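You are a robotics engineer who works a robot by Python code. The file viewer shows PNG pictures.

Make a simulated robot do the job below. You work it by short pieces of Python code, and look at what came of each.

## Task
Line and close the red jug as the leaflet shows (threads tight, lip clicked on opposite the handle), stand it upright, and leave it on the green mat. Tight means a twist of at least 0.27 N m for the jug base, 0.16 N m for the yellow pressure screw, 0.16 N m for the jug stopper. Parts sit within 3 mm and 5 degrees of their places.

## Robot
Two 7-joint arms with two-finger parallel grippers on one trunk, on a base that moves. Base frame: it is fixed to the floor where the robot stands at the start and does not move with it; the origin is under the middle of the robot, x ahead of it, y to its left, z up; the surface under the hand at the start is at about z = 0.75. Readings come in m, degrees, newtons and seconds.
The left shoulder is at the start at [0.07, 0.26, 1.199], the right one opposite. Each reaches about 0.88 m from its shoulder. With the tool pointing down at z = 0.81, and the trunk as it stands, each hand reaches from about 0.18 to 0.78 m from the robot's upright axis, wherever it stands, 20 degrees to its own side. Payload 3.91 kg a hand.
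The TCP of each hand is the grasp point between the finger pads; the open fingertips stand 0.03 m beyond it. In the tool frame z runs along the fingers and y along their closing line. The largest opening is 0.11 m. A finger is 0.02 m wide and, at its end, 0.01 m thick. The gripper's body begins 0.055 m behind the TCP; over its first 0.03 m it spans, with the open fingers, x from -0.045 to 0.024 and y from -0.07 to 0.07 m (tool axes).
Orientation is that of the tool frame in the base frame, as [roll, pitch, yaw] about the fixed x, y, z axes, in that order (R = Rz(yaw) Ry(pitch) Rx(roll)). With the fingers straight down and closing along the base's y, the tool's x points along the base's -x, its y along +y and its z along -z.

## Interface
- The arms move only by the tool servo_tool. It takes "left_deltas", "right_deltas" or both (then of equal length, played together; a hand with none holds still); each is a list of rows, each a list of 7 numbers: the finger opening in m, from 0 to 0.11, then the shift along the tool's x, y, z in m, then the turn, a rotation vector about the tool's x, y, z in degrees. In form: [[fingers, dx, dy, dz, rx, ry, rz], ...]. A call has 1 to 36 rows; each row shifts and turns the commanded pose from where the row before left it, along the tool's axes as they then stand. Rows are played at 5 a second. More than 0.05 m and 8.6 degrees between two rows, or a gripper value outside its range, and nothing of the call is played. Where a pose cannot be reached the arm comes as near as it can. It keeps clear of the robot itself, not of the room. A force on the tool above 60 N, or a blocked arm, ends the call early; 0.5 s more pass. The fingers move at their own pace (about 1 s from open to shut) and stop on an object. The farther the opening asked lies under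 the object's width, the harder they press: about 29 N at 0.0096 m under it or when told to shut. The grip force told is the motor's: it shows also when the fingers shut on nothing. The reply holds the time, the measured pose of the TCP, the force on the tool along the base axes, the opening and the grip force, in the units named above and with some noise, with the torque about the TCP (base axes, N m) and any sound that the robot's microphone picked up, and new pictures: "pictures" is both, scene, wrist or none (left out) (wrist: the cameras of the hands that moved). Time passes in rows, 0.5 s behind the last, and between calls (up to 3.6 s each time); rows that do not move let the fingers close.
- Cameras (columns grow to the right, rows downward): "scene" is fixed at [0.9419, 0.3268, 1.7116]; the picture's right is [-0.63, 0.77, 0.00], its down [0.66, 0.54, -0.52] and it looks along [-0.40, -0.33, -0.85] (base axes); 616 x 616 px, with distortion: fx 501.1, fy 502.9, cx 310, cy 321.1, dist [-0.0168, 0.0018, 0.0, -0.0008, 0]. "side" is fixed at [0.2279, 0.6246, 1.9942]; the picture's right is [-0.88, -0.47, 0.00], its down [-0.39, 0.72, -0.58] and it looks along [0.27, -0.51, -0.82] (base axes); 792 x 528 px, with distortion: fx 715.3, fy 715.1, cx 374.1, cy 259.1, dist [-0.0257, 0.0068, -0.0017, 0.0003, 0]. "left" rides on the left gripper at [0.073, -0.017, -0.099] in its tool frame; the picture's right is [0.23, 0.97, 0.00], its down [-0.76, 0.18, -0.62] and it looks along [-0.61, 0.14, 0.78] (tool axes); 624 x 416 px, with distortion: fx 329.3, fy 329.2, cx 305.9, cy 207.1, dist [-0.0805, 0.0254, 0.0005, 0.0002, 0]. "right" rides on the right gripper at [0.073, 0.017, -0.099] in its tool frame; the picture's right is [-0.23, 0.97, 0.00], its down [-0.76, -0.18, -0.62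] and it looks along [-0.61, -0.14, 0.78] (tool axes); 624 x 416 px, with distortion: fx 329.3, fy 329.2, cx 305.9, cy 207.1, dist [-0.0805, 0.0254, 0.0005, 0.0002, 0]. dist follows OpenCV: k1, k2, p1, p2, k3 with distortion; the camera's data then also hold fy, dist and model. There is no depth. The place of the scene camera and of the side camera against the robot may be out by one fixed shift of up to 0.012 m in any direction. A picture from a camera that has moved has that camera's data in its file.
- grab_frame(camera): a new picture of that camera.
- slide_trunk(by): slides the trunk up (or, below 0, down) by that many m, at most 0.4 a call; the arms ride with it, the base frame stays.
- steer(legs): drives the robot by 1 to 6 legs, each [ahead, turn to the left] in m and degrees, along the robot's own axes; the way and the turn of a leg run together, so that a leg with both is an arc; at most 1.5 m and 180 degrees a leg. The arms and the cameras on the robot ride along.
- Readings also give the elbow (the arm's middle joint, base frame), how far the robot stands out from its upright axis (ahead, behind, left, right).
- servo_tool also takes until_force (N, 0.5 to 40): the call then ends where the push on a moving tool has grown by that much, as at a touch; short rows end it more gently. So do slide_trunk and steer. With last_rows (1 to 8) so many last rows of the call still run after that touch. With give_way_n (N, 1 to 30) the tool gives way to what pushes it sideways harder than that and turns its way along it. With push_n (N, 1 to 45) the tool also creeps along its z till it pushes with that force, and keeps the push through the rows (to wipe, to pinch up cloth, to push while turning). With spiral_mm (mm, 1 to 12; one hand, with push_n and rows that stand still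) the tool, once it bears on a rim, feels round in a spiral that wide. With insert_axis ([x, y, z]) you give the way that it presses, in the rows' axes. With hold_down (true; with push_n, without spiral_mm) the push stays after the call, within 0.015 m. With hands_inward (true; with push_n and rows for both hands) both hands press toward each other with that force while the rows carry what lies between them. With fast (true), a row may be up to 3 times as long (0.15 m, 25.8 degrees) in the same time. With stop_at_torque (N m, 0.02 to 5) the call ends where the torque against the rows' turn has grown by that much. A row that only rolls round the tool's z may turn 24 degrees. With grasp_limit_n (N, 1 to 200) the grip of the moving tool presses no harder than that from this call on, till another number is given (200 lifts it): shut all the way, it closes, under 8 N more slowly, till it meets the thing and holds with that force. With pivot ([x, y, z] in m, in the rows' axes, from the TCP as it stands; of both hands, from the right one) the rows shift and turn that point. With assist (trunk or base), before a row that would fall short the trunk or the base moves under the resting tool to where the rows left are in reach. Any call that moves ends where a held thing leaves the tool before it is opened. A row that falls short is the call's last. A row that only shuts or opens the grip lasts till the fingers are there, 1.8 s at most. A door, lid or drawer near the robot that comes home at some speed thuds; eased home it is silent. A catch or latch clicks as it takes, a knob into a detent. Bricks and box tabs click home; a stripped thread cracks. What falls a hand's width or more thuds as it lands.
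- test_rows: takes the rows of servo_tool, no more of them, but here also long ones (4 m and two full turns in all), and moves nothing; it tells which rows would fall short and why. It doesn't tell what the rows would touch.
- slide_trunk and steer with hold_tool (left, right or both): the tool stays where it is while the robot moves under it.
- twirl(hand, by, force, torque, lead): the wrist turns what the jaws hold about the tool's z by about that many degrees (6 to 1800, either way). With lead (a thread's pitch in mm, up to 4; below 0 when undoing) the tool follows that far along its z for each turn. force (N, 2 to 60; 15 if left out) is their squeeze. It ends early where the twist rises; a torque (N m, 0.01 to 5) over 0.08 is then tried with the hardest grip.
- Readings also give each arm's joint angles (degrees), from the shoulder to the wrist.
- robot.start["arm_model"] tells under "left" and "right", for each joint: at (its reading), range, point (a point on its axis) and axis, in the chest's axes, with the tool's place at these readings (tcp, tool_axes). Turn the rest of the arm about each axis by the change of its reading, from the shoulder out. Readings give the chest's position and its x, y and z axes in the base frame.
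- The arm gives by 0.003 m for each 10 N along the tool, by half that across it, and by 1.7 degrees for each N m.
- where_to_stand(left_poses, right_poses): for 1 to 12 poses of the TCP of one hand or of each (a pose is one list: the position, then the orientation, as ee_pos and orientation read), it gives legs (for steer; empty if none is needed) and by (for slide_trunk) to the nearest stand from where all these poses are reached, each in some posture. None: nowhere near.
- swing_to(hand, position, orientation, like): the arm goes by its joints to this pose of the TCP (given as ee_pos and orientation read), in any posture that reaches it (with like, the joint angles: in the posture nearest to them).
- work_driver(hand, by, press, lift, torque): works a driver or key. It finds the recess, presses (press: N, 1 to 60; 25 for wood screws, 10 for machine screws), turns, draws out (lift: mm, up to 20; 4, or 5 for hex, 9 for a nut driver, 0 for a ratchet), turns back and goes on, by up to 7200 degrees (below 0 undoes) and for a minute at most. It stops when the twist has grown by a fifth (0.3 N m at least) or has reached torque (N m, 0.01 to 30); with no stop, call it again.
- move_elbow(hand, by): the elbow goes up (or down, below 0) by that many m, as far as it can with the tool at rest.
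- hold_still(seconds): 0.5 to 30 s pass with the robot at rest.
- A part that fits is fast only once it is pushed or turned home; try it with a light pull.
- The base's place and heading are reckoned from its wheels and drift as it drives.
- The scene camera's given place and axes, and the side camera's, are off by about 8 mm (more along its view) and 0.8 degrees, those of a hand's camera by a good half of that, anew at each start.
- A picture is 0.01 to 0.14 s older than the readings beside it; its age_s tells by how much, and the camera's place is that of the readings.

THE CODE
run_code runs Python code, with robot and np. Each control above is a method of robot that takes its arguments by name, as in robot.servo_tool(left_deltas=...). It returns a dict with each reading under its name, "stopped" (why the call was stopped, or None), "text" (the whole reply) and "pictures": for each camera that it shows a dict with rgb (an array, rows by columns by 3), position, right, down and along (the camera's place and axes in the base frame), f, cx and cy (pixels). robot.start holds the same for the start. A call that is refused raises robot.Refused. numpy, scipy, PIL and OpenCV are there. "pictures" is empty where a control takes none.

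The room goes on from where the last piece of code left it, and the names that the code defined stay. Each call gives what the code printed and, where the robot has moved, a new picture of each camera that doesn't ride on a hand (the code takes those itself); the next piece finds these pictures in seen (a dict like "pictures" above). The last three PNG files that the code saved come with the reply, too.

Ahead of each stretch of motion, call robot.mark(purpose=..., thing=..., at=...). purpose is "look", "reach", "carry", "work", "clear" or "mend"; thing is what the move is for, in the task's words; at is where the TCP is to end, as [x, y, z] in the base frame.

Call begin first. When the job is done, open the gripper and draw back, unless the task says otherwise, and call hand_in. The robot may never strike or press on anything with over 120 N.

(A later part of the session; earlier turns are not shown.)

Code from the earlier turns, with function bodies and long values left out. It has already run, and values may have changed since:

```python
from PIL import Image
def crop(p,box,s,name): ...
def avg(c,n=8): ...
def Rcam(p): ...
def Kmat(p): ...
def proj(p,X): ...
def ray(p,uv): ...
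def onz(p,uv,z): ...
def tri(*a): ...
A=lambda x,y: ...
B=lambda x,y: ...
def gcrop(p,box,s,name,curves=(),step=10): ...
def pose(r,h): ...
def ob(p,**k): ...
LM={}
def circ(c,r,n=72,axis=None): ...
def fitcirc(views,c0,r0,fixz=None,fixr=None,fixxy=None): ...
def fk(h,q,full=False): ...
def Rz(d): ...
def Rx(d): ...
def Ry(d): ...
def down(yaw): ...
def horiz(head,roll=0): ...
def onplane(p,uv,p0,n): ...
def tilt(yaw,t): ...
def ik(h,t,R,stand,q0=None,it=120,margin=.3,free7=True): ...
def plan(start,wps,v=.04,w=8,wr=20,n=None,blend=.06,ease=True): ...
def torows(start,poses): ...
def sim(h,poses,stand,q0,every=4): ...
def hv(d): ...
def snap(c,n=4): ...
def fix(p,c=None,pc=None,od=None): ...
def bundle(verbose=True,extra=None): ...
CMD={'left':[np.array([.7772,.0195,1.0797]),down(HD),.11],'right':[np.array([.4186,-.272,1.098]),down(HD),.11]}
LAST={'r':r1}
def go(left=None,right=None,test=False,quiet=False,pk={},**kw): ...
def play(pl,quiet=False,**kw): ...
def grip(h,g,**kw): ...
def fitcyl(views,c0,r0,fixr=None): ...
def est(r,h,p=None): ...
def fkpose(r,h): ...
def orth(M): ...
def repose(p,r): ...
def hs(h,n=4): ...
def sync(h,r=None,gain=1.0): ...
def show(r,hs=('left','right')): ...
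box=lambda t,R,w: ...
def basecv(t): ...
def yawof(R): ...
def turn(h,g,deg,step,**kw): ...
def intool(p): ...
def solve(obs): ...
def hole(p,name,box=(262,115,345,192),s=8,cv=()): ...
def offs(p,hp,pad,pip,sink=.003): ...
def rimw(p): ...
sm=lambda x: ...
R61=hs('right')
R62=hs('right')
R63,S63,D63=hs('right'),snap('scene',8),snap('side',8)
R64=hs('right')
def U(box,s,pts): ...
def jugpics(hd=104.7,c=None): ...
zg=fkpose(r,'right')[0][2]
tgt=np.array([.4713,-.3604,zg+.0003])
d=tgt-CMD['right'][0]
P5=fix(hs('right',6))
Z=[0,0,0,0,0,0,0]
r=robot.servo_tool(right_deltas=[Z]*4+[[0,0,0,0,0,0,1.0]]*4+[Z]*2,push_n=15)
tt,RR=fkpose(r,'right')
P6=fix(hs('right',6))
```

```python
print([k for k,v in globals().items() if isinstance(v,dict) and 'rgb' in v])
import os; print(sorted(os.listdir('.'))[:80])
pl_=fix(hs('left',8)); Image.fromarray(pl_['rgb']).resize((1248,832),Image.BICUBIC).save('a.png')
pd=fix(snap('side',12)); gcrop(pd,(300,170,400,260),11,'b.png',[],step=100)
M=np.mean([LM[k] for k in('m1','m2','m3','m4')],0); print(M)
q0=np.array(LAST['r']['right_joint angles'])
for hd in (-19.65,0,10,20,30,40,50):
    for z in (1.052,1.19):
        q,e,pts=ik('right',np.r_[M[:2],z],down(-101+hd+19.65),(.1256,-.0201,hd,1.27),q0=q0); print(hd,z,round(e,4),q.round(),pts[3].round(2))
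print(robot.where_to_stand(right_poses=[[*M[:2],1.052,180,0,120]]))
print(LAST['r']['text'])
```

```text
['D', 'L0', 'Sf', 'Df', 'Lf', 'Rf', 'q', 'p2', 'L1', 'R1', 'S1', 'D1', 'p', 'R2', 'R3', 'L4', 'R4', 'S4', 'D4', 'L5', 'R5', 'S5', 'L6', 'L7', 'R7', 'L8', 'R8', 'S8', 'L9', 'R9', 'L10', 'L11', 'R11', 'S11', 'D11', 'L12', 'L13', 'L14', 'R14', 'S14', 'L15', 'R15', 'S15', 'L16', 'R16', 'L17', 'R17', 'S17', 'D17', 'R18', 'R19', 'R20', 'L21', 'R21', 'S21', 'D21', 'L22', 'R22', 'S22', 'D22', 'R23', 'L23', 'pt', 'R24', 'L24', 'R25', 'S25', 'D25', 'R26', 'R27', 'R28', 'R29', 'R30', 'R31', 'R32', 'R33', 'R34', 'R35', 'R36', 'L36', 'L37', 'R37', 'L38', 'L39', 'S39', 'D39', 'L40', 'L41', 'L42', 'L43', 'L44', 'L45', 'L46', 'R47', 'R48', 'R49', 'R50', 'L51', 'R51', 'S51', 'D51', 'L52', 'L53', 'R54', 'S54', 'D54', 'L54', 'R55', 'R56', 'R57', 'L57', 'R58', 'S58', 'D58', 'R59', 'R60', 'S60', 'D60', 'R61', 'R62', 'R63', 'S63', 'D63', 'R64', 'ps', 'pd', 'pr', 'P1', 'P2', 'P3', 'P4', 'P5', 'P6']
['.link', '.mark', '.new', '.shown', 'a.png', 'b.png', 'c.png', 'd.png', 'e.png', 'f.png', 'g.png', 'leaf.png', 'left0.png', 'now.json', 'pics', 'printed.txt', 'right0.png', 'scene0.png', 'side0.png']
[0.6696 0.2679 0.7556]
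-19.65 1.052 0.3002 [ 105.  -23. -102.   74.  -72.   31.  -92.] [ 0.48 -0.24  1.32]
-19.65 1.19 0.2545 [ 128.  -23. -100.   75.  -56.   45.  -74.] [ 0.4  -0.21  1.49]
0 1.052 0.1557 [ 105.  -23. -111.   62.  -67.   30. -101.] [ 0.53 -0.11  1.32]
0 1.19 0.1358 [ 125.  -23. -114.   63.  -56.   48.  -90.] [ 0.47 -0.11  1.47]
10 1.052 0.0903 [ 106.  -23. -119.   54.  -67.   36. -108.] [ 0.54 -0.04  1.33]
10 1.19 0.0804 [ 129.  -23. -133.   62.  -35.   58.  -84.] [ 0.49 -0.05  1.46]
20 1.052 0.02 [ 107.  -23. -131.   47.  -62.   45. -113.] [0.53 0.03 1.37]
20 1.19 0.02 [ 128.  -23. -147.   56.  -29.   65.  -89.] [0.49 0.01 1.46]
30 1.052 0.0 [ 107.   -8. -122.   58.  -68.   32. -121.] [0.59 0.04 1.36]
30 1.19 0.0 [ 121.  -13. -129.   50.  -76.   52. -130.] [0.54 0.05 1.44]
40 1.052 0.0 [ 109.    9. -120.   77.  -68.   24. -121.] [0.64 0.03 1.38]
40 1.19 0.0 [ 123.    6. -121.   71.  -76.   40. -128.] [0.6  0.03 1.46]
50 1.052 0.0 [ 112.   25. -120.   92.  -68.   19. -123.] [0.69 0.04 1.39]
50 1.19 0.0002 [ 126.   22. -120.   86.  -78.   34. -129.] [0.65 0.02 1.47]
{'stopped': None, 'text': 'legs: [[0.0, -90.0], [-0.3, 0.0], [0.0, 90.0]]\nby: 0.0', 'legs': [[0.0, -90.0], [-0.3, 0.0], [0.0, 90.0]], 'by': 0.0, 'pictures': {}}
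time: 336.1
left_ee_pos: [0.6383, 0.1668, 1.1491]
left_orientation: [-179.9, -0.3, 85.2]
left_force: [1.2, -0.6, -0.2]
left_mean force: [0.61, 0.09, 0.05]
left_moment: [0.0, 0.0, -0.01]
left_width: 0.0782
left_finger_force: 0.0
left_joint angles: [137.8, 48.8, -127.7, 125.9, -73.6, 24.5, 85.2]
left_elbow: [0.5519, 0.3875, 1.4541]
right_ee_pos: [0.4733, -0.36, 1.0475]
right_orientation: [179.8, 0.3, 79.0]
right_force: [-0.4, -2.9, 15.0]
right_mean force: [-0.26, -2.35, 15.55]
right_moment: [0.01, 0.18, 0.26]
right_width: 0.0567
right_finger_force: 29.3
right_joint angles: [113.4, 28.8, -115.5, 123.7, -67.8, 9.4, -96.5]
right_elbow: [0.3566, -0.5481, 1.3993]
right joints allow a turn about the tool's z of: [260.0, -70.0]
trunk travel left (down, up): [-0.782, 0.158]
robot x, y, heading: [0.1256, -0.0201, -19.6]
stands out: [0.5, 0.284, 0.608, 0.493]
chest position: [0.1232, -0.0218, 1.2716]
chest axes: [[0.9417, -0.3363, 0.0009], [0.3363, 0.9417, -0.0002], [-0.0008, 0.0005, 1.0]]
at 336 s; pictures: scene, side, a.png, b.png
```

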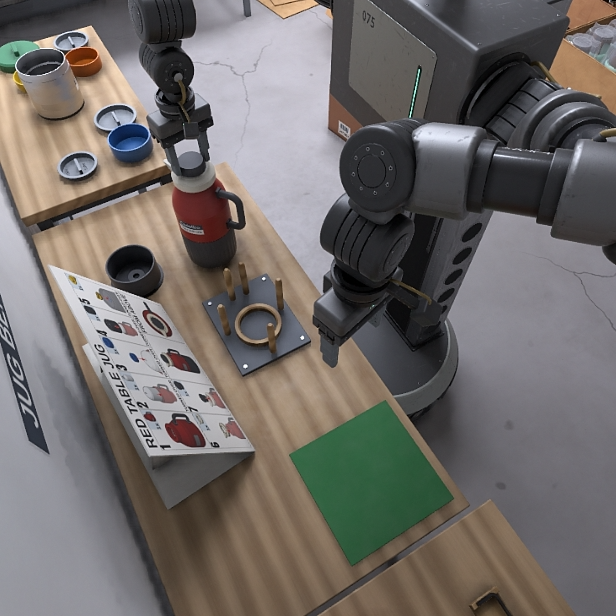

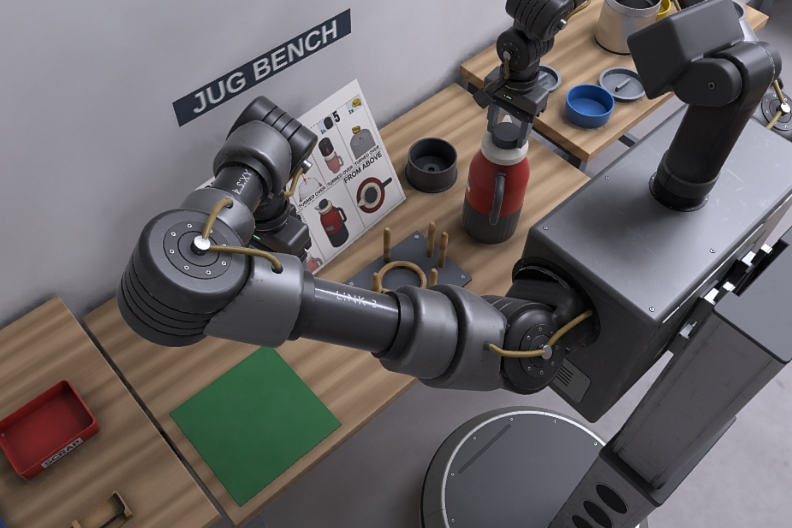

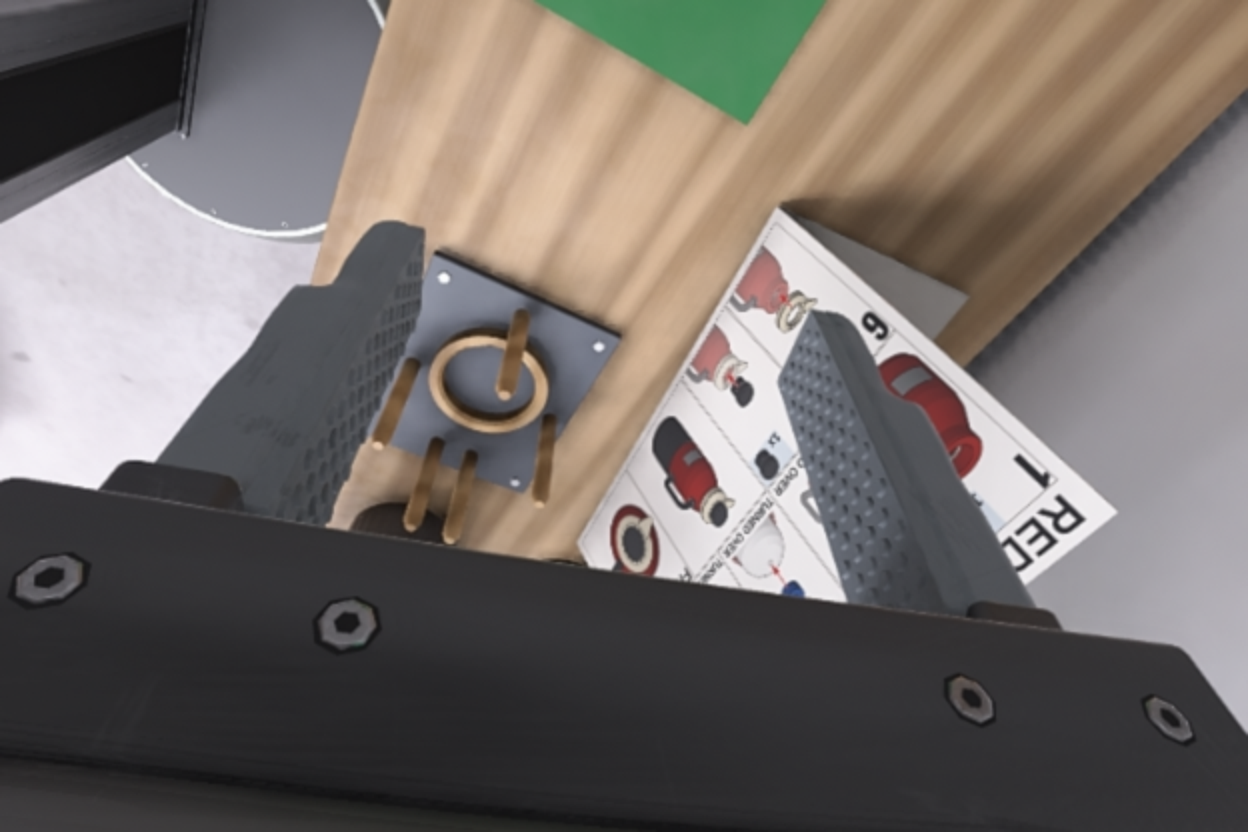

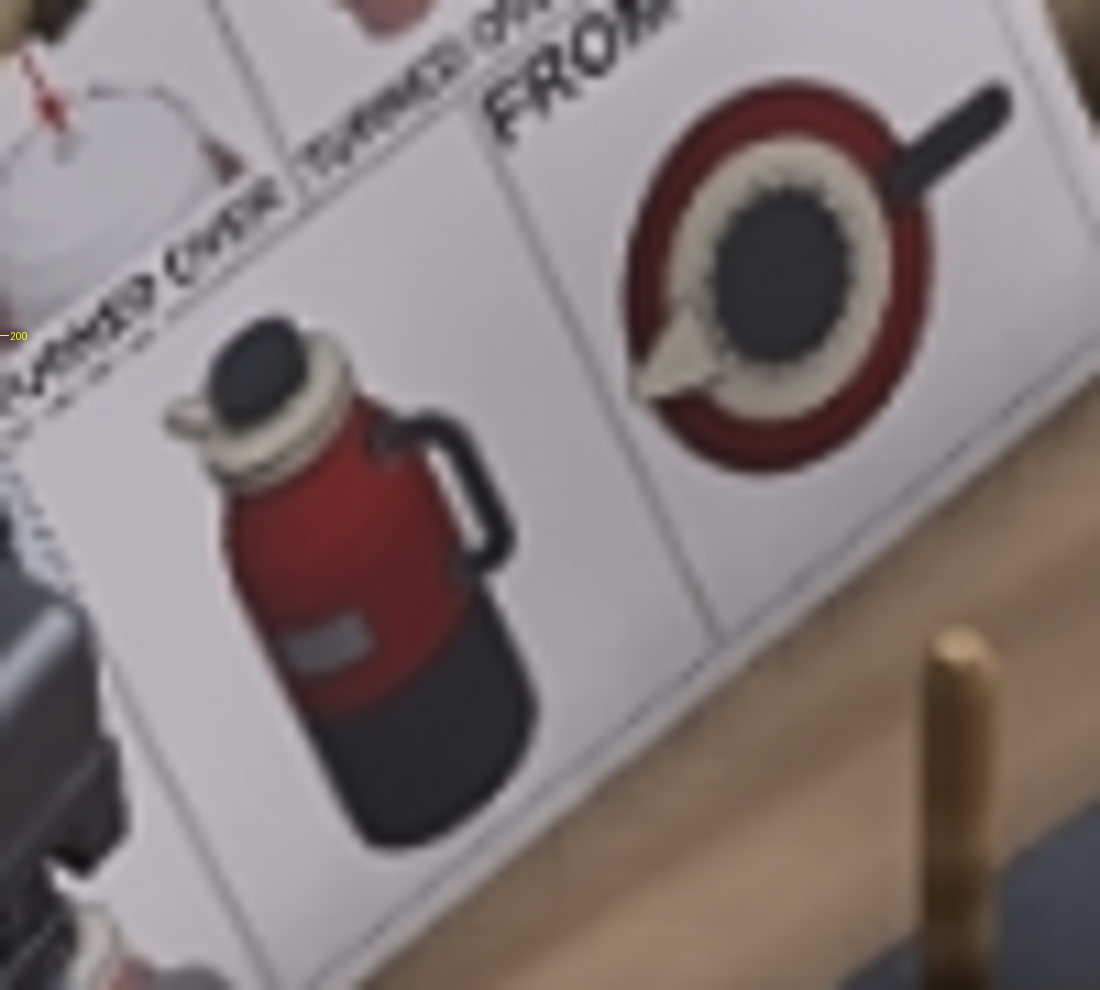

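```python
import cv2
a=LM['lf1']; b=LM['lf2']; ex=(b-a)/np.linalg.norm(b-a)
ps=fix(snap('scene',6))
def ray(p,uv):
    X=np.ravel(onz(p,[uv],.75)); d=X-p['position']; return np.array(p['position']),d/np.linalg.norm(d)
def tri2(vs):
    A=np.zeros((3,3)); B=np.zeros(3)
    for p,uv in vs:
        o,d=ray(p,uv); Mx=np.eye(3)-np.outer(d,d); A+=Mx; B+=Mx@o
    return np.linalg.solve(A,B)
top=tri2([(ps,(48.5,265)),(pd,(356.3,78.3))]); ey=top-b; ey-=ex*(ey@ex); print(top,np.linalg.norm(ey)); ey/=np.linalg.norm(ey)
def rect(p,x0,x1,y0,y1,res):
    xs=np.arange(x0,x1,res); ys=np.arange(y1,y0,-res); X,Y=np.meshgrid(xs,ys)
    uv=proj(p,a+X.reshape(-1,1)*ex+Y.reshape(-1,1)*ey).reshape(*X.shape,2).astype('float32')
    return cv2.remap(p['rgb'],uv[...,0],uv[...,1],cv2.INTER_CUBIC)
ims=[rect(p,.2,.32,-.005,.135,.0003) for p in (R64,R63,R62,R61)]
Image.fromarray(np.hstack(ims)).save('a.png')
Image.open('leaf.png').save('b.png')
```

```text
Traceback (most recent call last):
  File "code109", line 5, in ray
    X=np.ravel(onz(p,[uv],.75)); d=X-p['position']; return np.array(p['position']),d/np.linalg.norm(d)
               ~~~^^^^^^^^^^^^
  File "code3", line 19, in onz
    d=ray(p,uv); t=(z-p['position'][2])/d[:,2]; return (p['position']+d*t[:,None]).squeeze()
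  File "code109", line 5, in ray
    X=np.ravel(onz(p,[uv],.75)); d=X-p['position']; return np.array(p['position']),d/np.linalg.norm(d)
               ~~~^^^^^^^^^^^^
  File "code3", line 19, in onz
    d=ray(p,uv); t=(z-p['position'][2])/d[:,2]; return (p['position']+d*t[:,None]).squeeze()
RecursionError: maximum recursion depth exceeded
at 336 s; pictures: none, as the robot has not moved
```

```python
import linecache,ast
src=''.join(linecache.getlines('code3'))
for n_ in ast.parse(src).body:
    if isinstance(n_,ast.FunctionDef) and n_.name=='ray':
        s_=ast.get_source_segment(src,n_); print(s_); exec(s_)
print(proj(ps,np.atleast_2d(onz(ps,[(48.5,265)],.8))), proj(P6,np.atleast_2d(onz(P6,[(48.5,65)],.8))))
def tri2(vs):
    A=np.zeros((3,3)); B=np.zeros(3)
    for p,uv in vs:
        d=ray(p,[uv])[0]; d=d/np.linalg.norm(d); Mx=np.eye(3)-np.outer(d,d); A+=Mx; B+=Mx@p['position']
    return np.linalg.solve(A,B)
top=tri2([(ps,(48.5,265)),(pd,(356.3,78.3))]); ey=top-b; ey-=ex*(ey@ex); print(top,np.linalg.norm(ey)); ey/=np.linalg.norm(ey)
def lrect(p,x0,x1,y0,y1,res):
    xs=np.arange(x0,x1,res); ys=np.arange(y1,y0,-res); X,Y=np.meshgrid(xs,ys)
    uv=proj(p,a+X.reshape(-1,1)*ex+Y.reshape(-1,1)*ey).reshape(*X.shape,2).astype('float32')
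    return cv2.remap(p['rgb'],uv[...,0],uv[...,1],cv2.INTER_CUBIC)
ims=[lrect(p,.2,.32,-.005,.135,.0003) for p in (R64,R63,R62,R61)]
Image.fromarray(np.hstack(ims)).save('a.png')
Image.open('leaf.png').save('b.png')
```

```text
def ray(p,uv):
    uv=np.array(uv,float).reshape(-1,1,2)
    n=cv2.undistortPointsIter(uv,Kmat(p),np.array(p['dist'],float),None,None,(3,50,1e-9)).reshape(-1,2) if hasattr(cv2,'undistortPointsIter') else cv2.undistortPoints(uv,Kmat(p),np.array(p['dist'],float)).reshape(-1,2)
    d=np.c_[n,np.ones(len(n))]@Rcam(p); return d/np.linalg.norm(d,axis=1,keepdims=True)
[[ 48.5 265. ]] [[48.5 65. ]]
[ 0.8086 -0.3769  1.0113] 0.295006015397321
at 336 s; pictures: a.png, b.png
```

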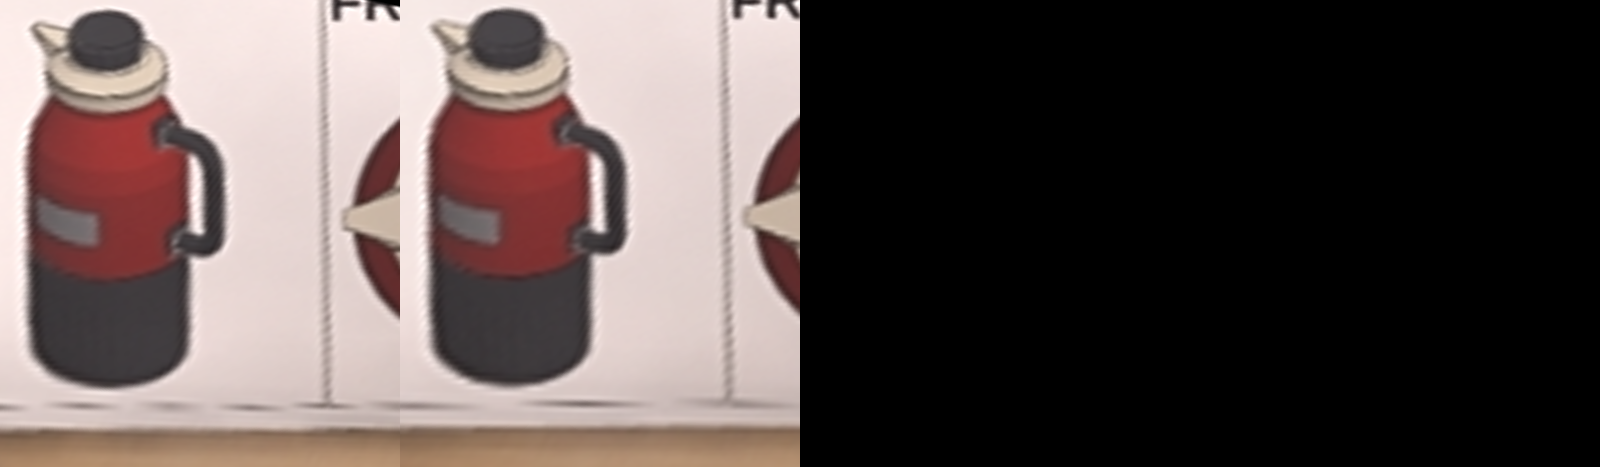

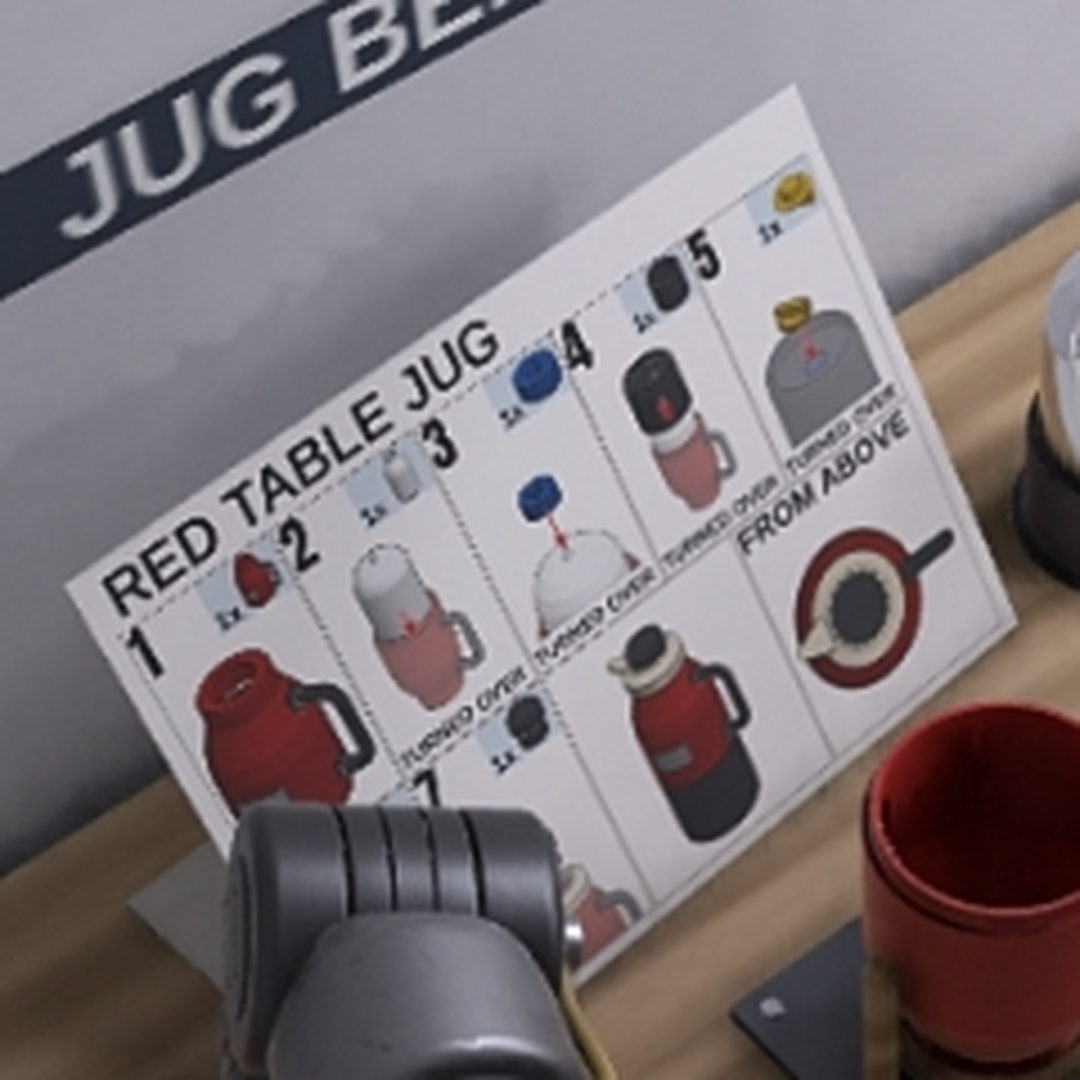

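```python
robot.mark(purpose='carry',thing='red jug',at=[0.67,0.268,1.052])
t1=CMD['right'][0].copy(); Rj=down(-100.6)
zs=[.003,.007,.013,.023,.04,.062,.087,.112,.134,.151,.161,.165]
r=play({'right':[(t1+[0,0,z],Rj,0) for z in zs]}); sync('right')
P7=fix(hs('right',6)); tt,RR=fkpose(r,'right')
gcrop(P7,(160,0,460,260),3,'a.png',[circ(tt-[0,0,.051],.0455),circ(tt-[0,0,.0135],.0261)],step=20)
pd=fix(snap('side',4)); gcrop(pd,(360,20,600,300),4,'b.png',[circ(tt-[0,0,.2974],.052)],step=20)
```

```text
t 339.0 stopped: None
right [ 0.4738 -0.3607  1.2069] err mm [ 1.8  0.8 -5.9] read [ 1.4 -0.1 -5.4] deg [ 0.   0.2 -0.5] F [0.3, 0.0, -7.8] M [0.0, -0.01, 0.0] w 0.0567 grip 28.6 q [135.4, 28.7, -114.0, 119.1, -70.3, 34.1, -100.7]
  > right joints allow a turn about the tool's z of: [270.0, -70.0]
at 339 s; pictures: scene, side, a.png, b.png
```

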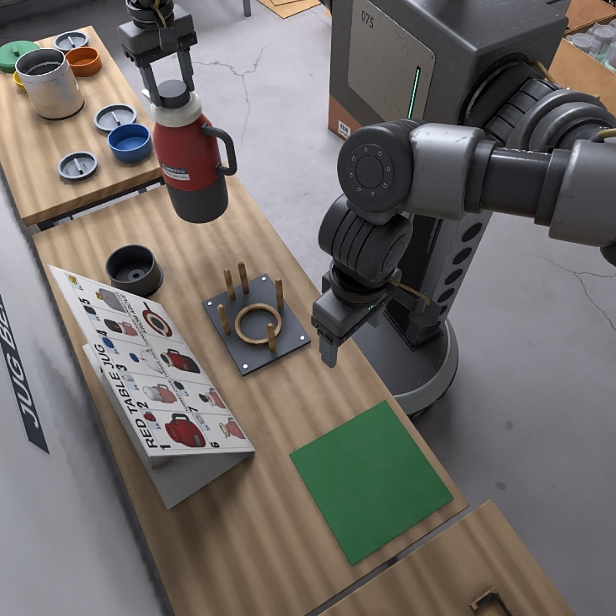

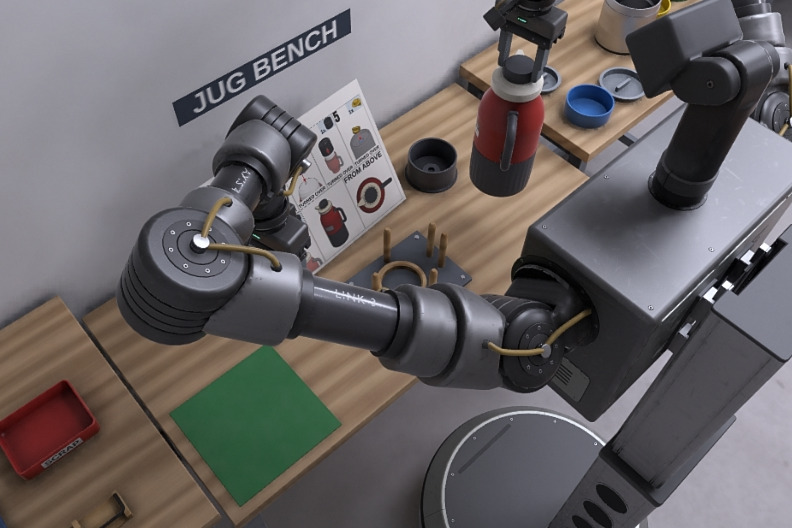

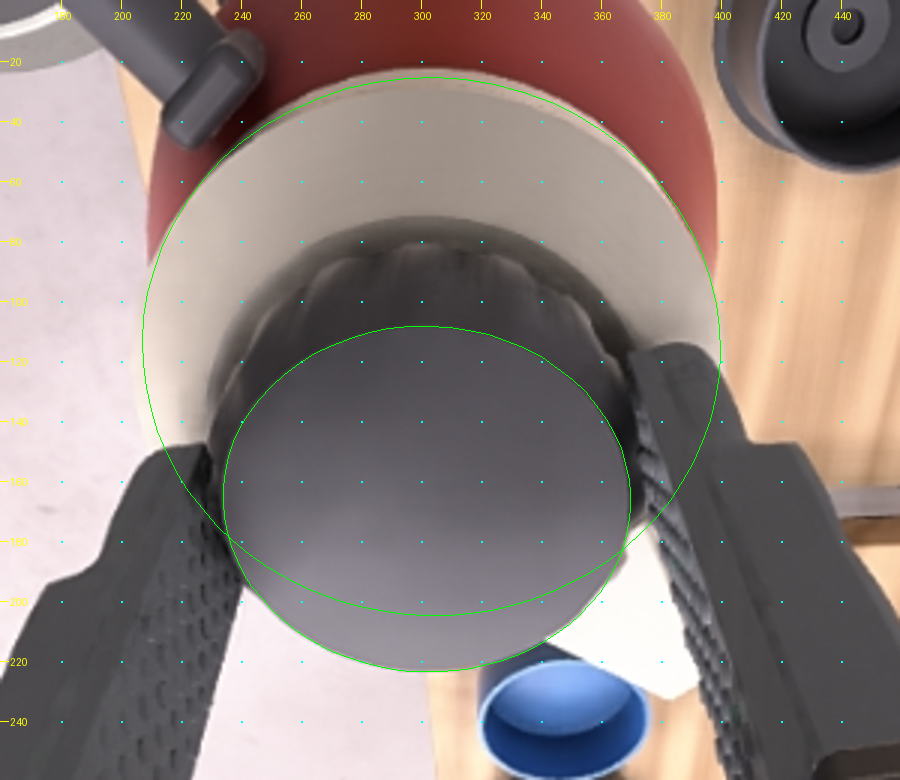

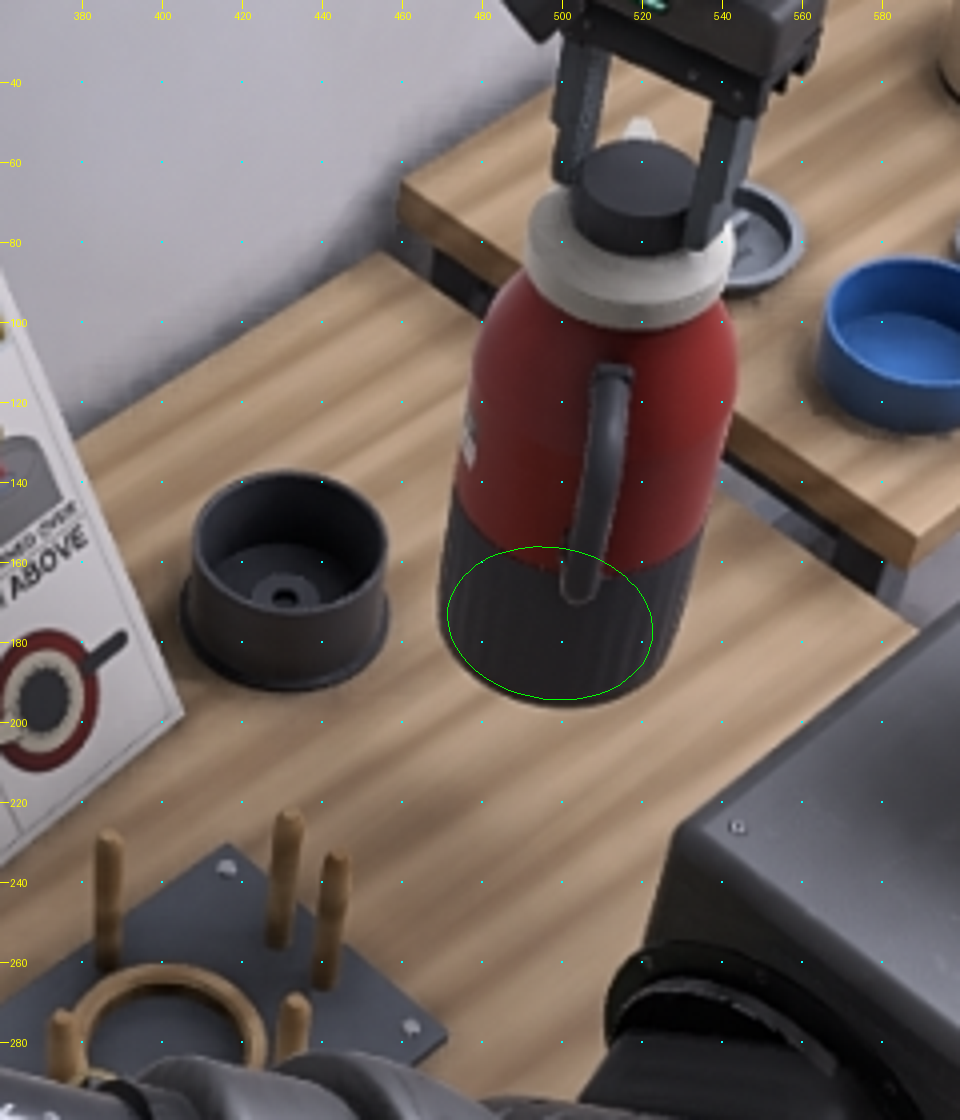

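```python
robot.mark(purpose='carry',thing='red jug',at=[0.67,0.268,1.052])
r=robot.steer(legs=[[0,58]]); LAST['r']=r; print(r['text'])
sync('right'); sync('left'); show(r)
P8=fix(hs('right',6)); tt,RR=fkpose(r,'right'); print(yawof(RR))
mat=np.array([LM[k] for k in('m1','m2','m3','m4','m1')])
gcrop(P8,(0,0,624,416),2,'a.png',[circ(tt-[0,0,.051],.0455),circ(tt-[0,0,.0135],.0261)],step=40)
ps=fix(snap('scene',4)); gcrop(ps,(150,200,550,600),3,'b.png',[circ(tt-[0,0,.2974],.055),circ(tt-[0,0,.0135],.0261),mat],step=40)
```

```text
time: 342.1
left_ee_pos: [0.244, 0.5122, 1.1483]
left_orientation: [-179.9, -0.3, 142.5]
left_force: [-0.2, 0.9, -0.2]
left_moment: [0.02, 0.01, 0.03]
left_width: 0.0782
left_finger_force: 0.1
left_joint angles: [137.8, 48.8, -127.6, 126.0, -73.7, 24.5, 85.3]
left_elbow: [0.0099, 0.5584, 1.4556]
right_ee_pos: [0.6012, 0.0878, 1.2069]
right_orientation: [179.9, -0.2, 136.3]
right_force: [-0.8, -0.4, -7.0]
right_moment: [0.0, -0.01, 0.01]
right_width: 0.0567
right_finger_force: 29.4
right_joint angles: [135.4, 29.0, -113.8, 119.3, -70.2, 33.9, -100.7]
right_elbow: [0.6356, -0.1554, 1.5096]
trunk travel left (down, up): [-0.782, 0.158]
robot x, y, heading: [0.1283, -0.0195, 37.5]
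stands out: [0.501, 0.284, 0.607, 0.494]
chest position: [0.1272, -0.0203, 1.2722]
chest axes: [[0.7915, 0.6112, -0.0006], [-0.6112, 0.7915, 0.0008], [0.0009, -0.0003, 1.0]]
t 342.1 stopped: None
left [0.2455 0.5127 1.1497] err mm [0.3 0.1 0.3] read [-1.2 -0.4 -1.1] deg [ 0.  0. -0.] F [-0.2, 0.9, -0.2] M [0.02, 0.01, 0.03] w 0.0782 grip 0.1 q [137.8, 48.8, -127.6, 126.0, -73.7, 24.5, 85.3]
right [0.6007 0.0889 1.2074] err mm [-0.1  0.2  0.1] read [ 0.4 -0.9 -0.4] deg [0. 0. 0.] F [-0.8, -0.4, -7.0] M [0.0, -0.01, 0.01] w 0.0567 grip 29.4 q [135.4, 29.0, -113.8, 119.3, -70.2, 33.9, -100.7]
-43.60381204860541
at 342 s; pictures: scene, side, a.png, b.png
```

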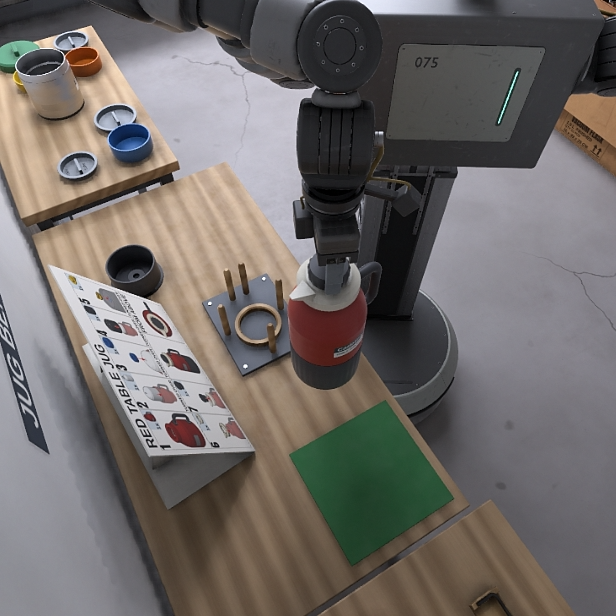

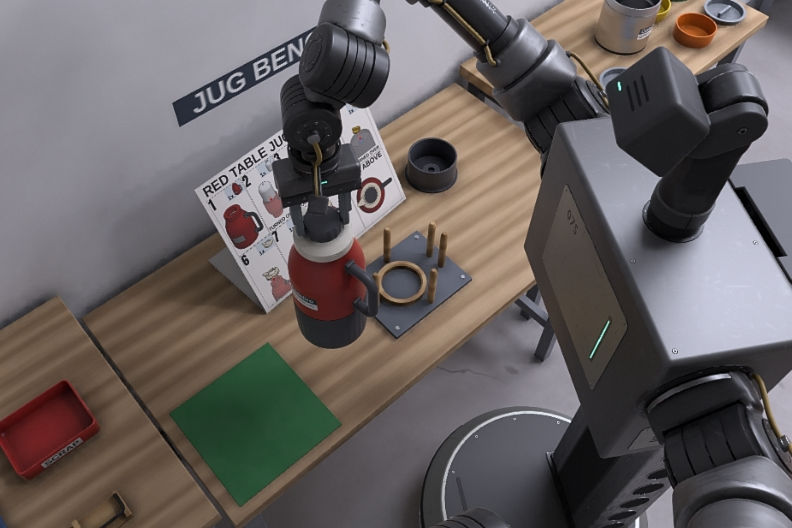

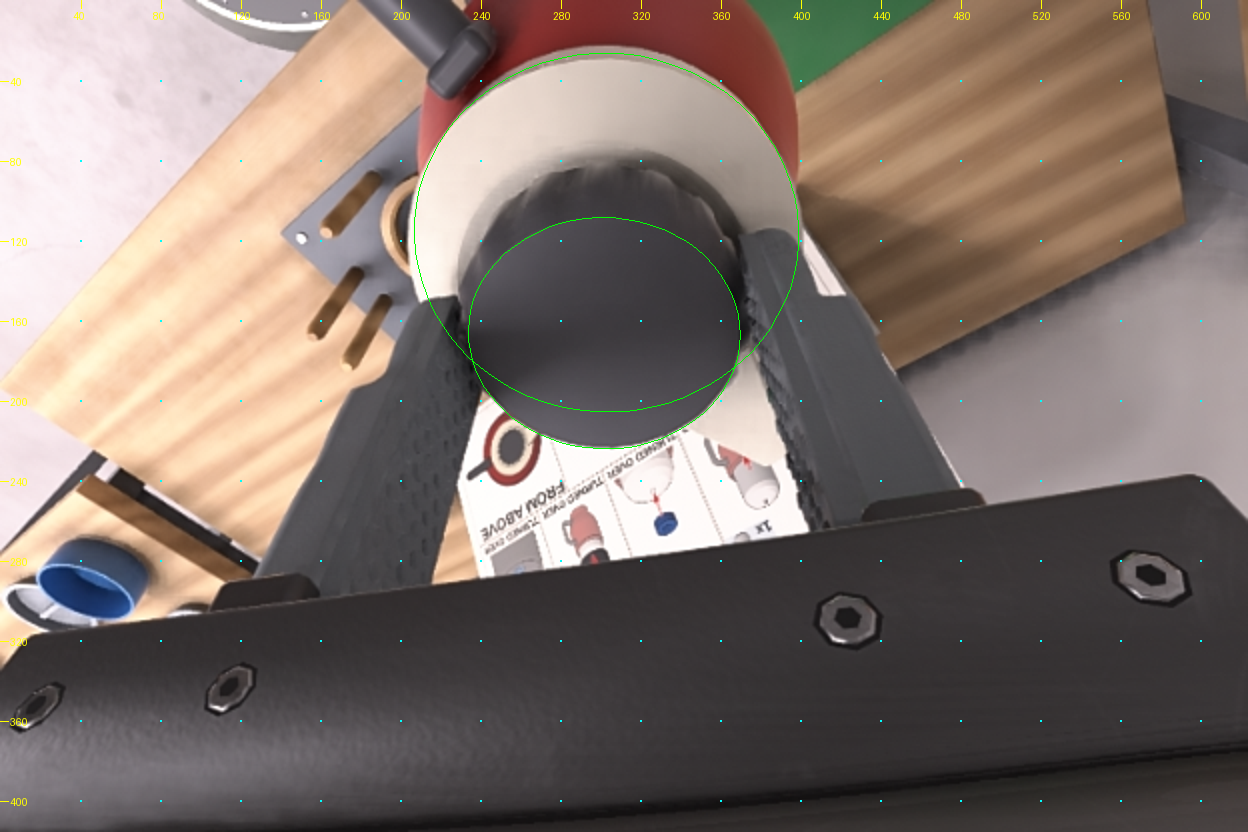

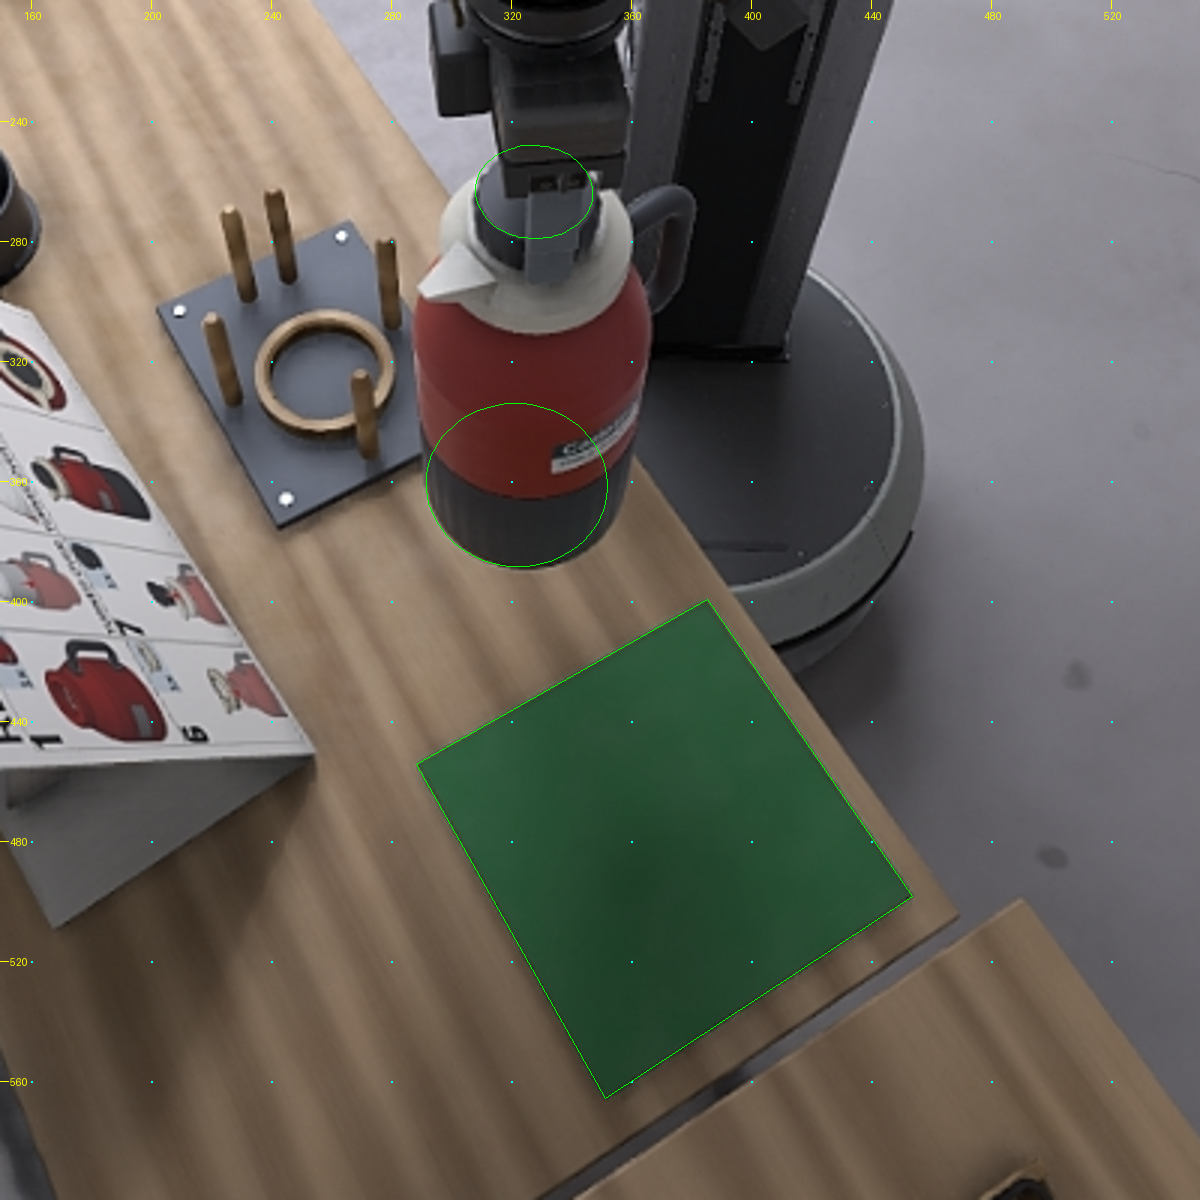

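```python
robot.mark(purpose='carry',thing='red jug',at=[0.672,0.264,1.052])
Rm=down(-43.6); MC=np.array([.672,.264,0])
wp=[([.660,.234,1.15],Rm,0),(MC+[0,0,1.072],Rm,0)]
pl=go(right=wp,test=True,pk=dict(v=.027))
tr=robot.test_rows(right_deltas=torows(CMD['right'],pl['right']))
if 'every row is in reach' in tr['text']:
    r=play(pl)
    if not r['stopped']:
        t2=CMD['right'][0].copy()
        r=play({'right':[(t2-[0,0,d],Rm,0) for d in (.004,.008,.012,.015,.0175,.0195,.0215,.0235,.0255,.0275,.0295,.0315)]},until_force=7)
ps=fix(snap('scene',4)); tt,RR=fkpose(r,'right'); gcrop(ps,(250,300,550,600),3,'b.png',[circ(tt-[0,0,.2974],.055),mat],step=40)
```

```text
12 rows every row is in reach
t 345.6 stopped: None
right [0.6705 0.2641 1.0711] err mm [-1.5  0.1 -0.9] read [-1.  -0.2  0.4] deg [ 0.2  0.1 -0.2] F [0.4, 0.3, -6.7] M [-0.01, -0.04, 0.03] w 0.0567 grip 29.1 q [112.8, 5.1, -124.3, 75.8, -63.7, 29.6, -117.8]
  > right joints allow a turn about the tool's z of: [300.0, -70.0]
t 348.1 stopped: stopped in row 10 (right hand): the force on the tool changed by as much as was asked; the commanded pose now lies on the row's line, as far along as the tool got
right [0.6692 0.2637 1.0505] err mm [-2.8 -0.3 10. ] read [-2.3 -0.3 10.9] deg [ 0.1  0.2 -0.1] F [-1.3, 1.0, -4.8] M [-0.01, -0.03, 0.02] w 0.0567 grip 29.0 q [110.7, 5.1, -124.6, 75.9, -62.6, 27.8, -117.4]
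  > right joints allow a turn about the tool's z of: [300.0, -70.0]
  > stopped in row 10 (right hand): the force on the tool changed by as much as was asked; the commanded pose now lies on the row's line, as far along as the tool got
at 348 s; pictures: scene, side, b.png
```

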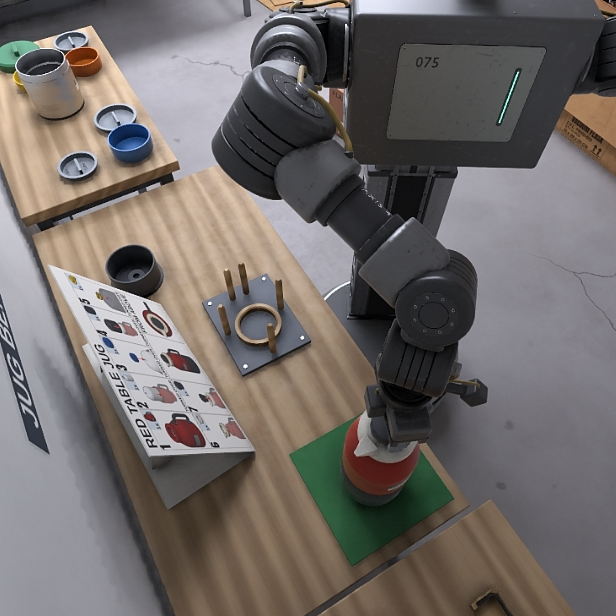

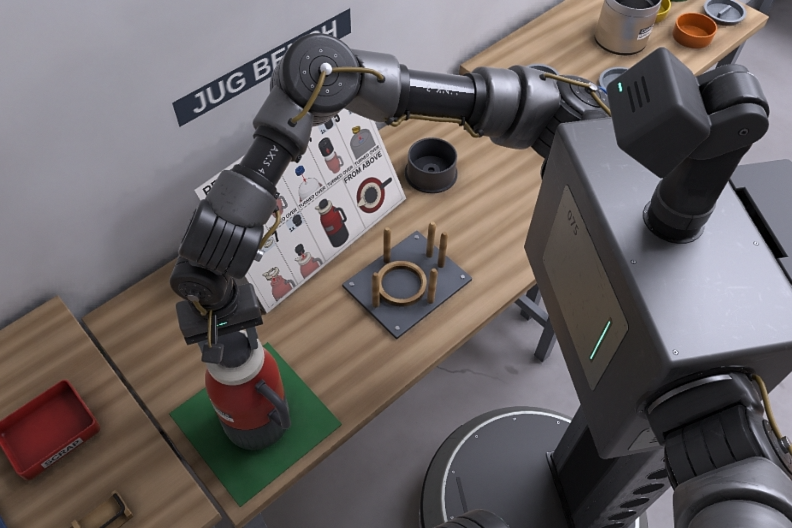

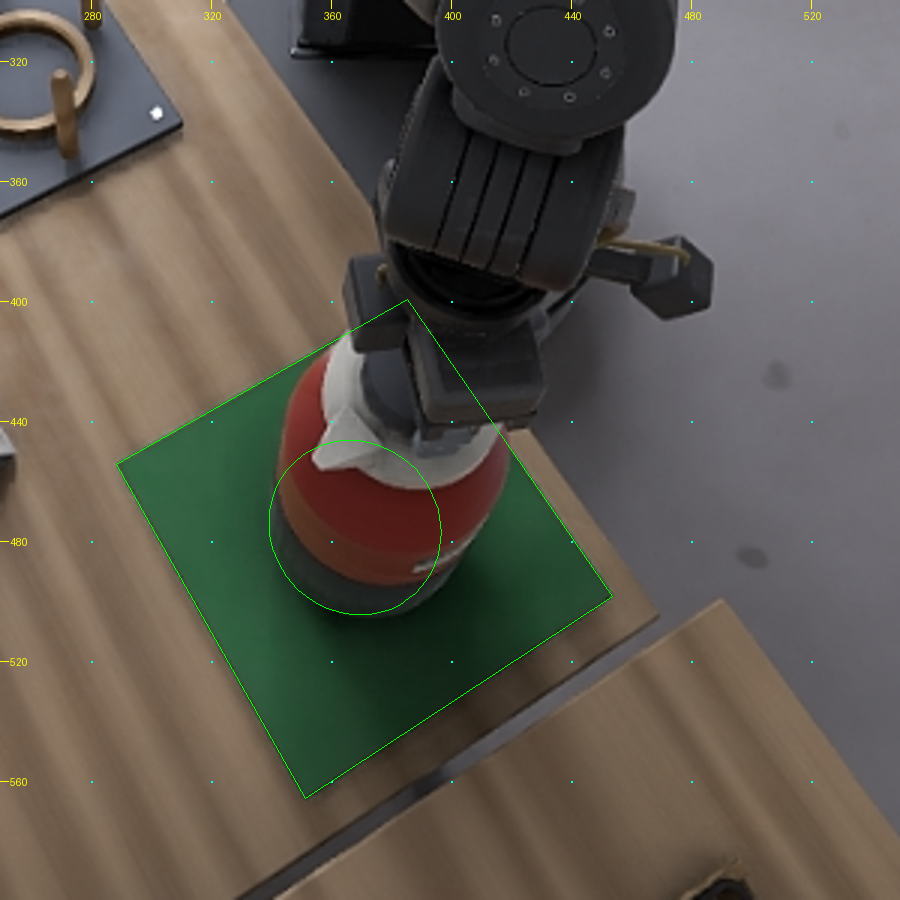

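```python
t2=CMD['right'][0].copy(); R2_=CMD['right'][1].copy()
r=play({'right':[(t2-[0,0,.001],R2_,0),(t2-[0,0,.002],R2_,0)]})
P9=fix(hs('right',6))
if r['right_force'][2]>-2.5:
    robot.mark(purpose='clear',thing='red jug',at=[0.60,0.13,1.19])
    r=grip('right',.085)
    if r['right_width']>.078:
        r=go(right=[(t2+[0,0,.065],Rm,.085),([.60,.13,1.19],Rm,.085)],pk=dict(v=.033))
ps=fix(snap('scene',8)); pd=fix(snap('side',8))
gcrop(ps,(280,370,480,580),5,'a.png',[],step=10)
gcrop(pd,(160,310,350,510),5,'b.png',[],step=10)
Image.fromarray(np.hstack([P6['rgb'][:260,160:460],P9['rgb'][:260,160:460]])).resize((1500,650),Image.BICUBIC).save('c.png')
```

```text
t 349.0 stopped: None
right [0.6696 0.2631 1.0511] err mm [ 0.4 -0.6  2.4] read [0.1 0.2 2.6] deg [ 0.1 -0.  -0.1] F [-1.4, 0.8, 0.6] M [-0.01, 0.0, -0.01] w 0.0567 grip 29.0 q [110.7, 5.1, -124.6, 75.8, -62.6, 27.8, -117.4]
  > right joints allow a turn about the tool's z of: [300.0, -70.0]
t 351.6 stopped: None
right [0.6714 0.2624 1.051 ] err mm [ 2.1 -1.3  2.4] read [ 1.8 -0.4  2.6] deg [ 0.1 -0.1 -0.2] F [0.3, 1.2, -0.1] M [-0.02, -0.02, 0.02] w 0.0847 grip 0.0 q [110.7, 5.2, -124.7, 75.7, -62.6, 27.8, -117.5]
  > left_mean force: [-0.01, 0.1, -0.14]
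  > right_mean force: [-0.19, 0.01, -0.93]
  > right joints allow a turn about the tool's z of: [300.0, -70.0]
t 354.1 stopped: None
right [0.5996 0.1302 1.1898] err mm [-0.4  0.2 -0.2] read [ 0.8  0.8 -0.5] deg [-0.1 -0.1 -0.1] F [0.5, -0.5, -0.2] M [-0.01, -0.01, 0.02] w 0.0847 grip 0.0 q [129.8, 23.6, -111.6, 112.8, -71.8, 31.5, -101.3]
  > right joints allow a turn about the tool's z of: [270.0, -70.0]
at 354 s; pictures: scene, side, a.png, b.png, c.png
```

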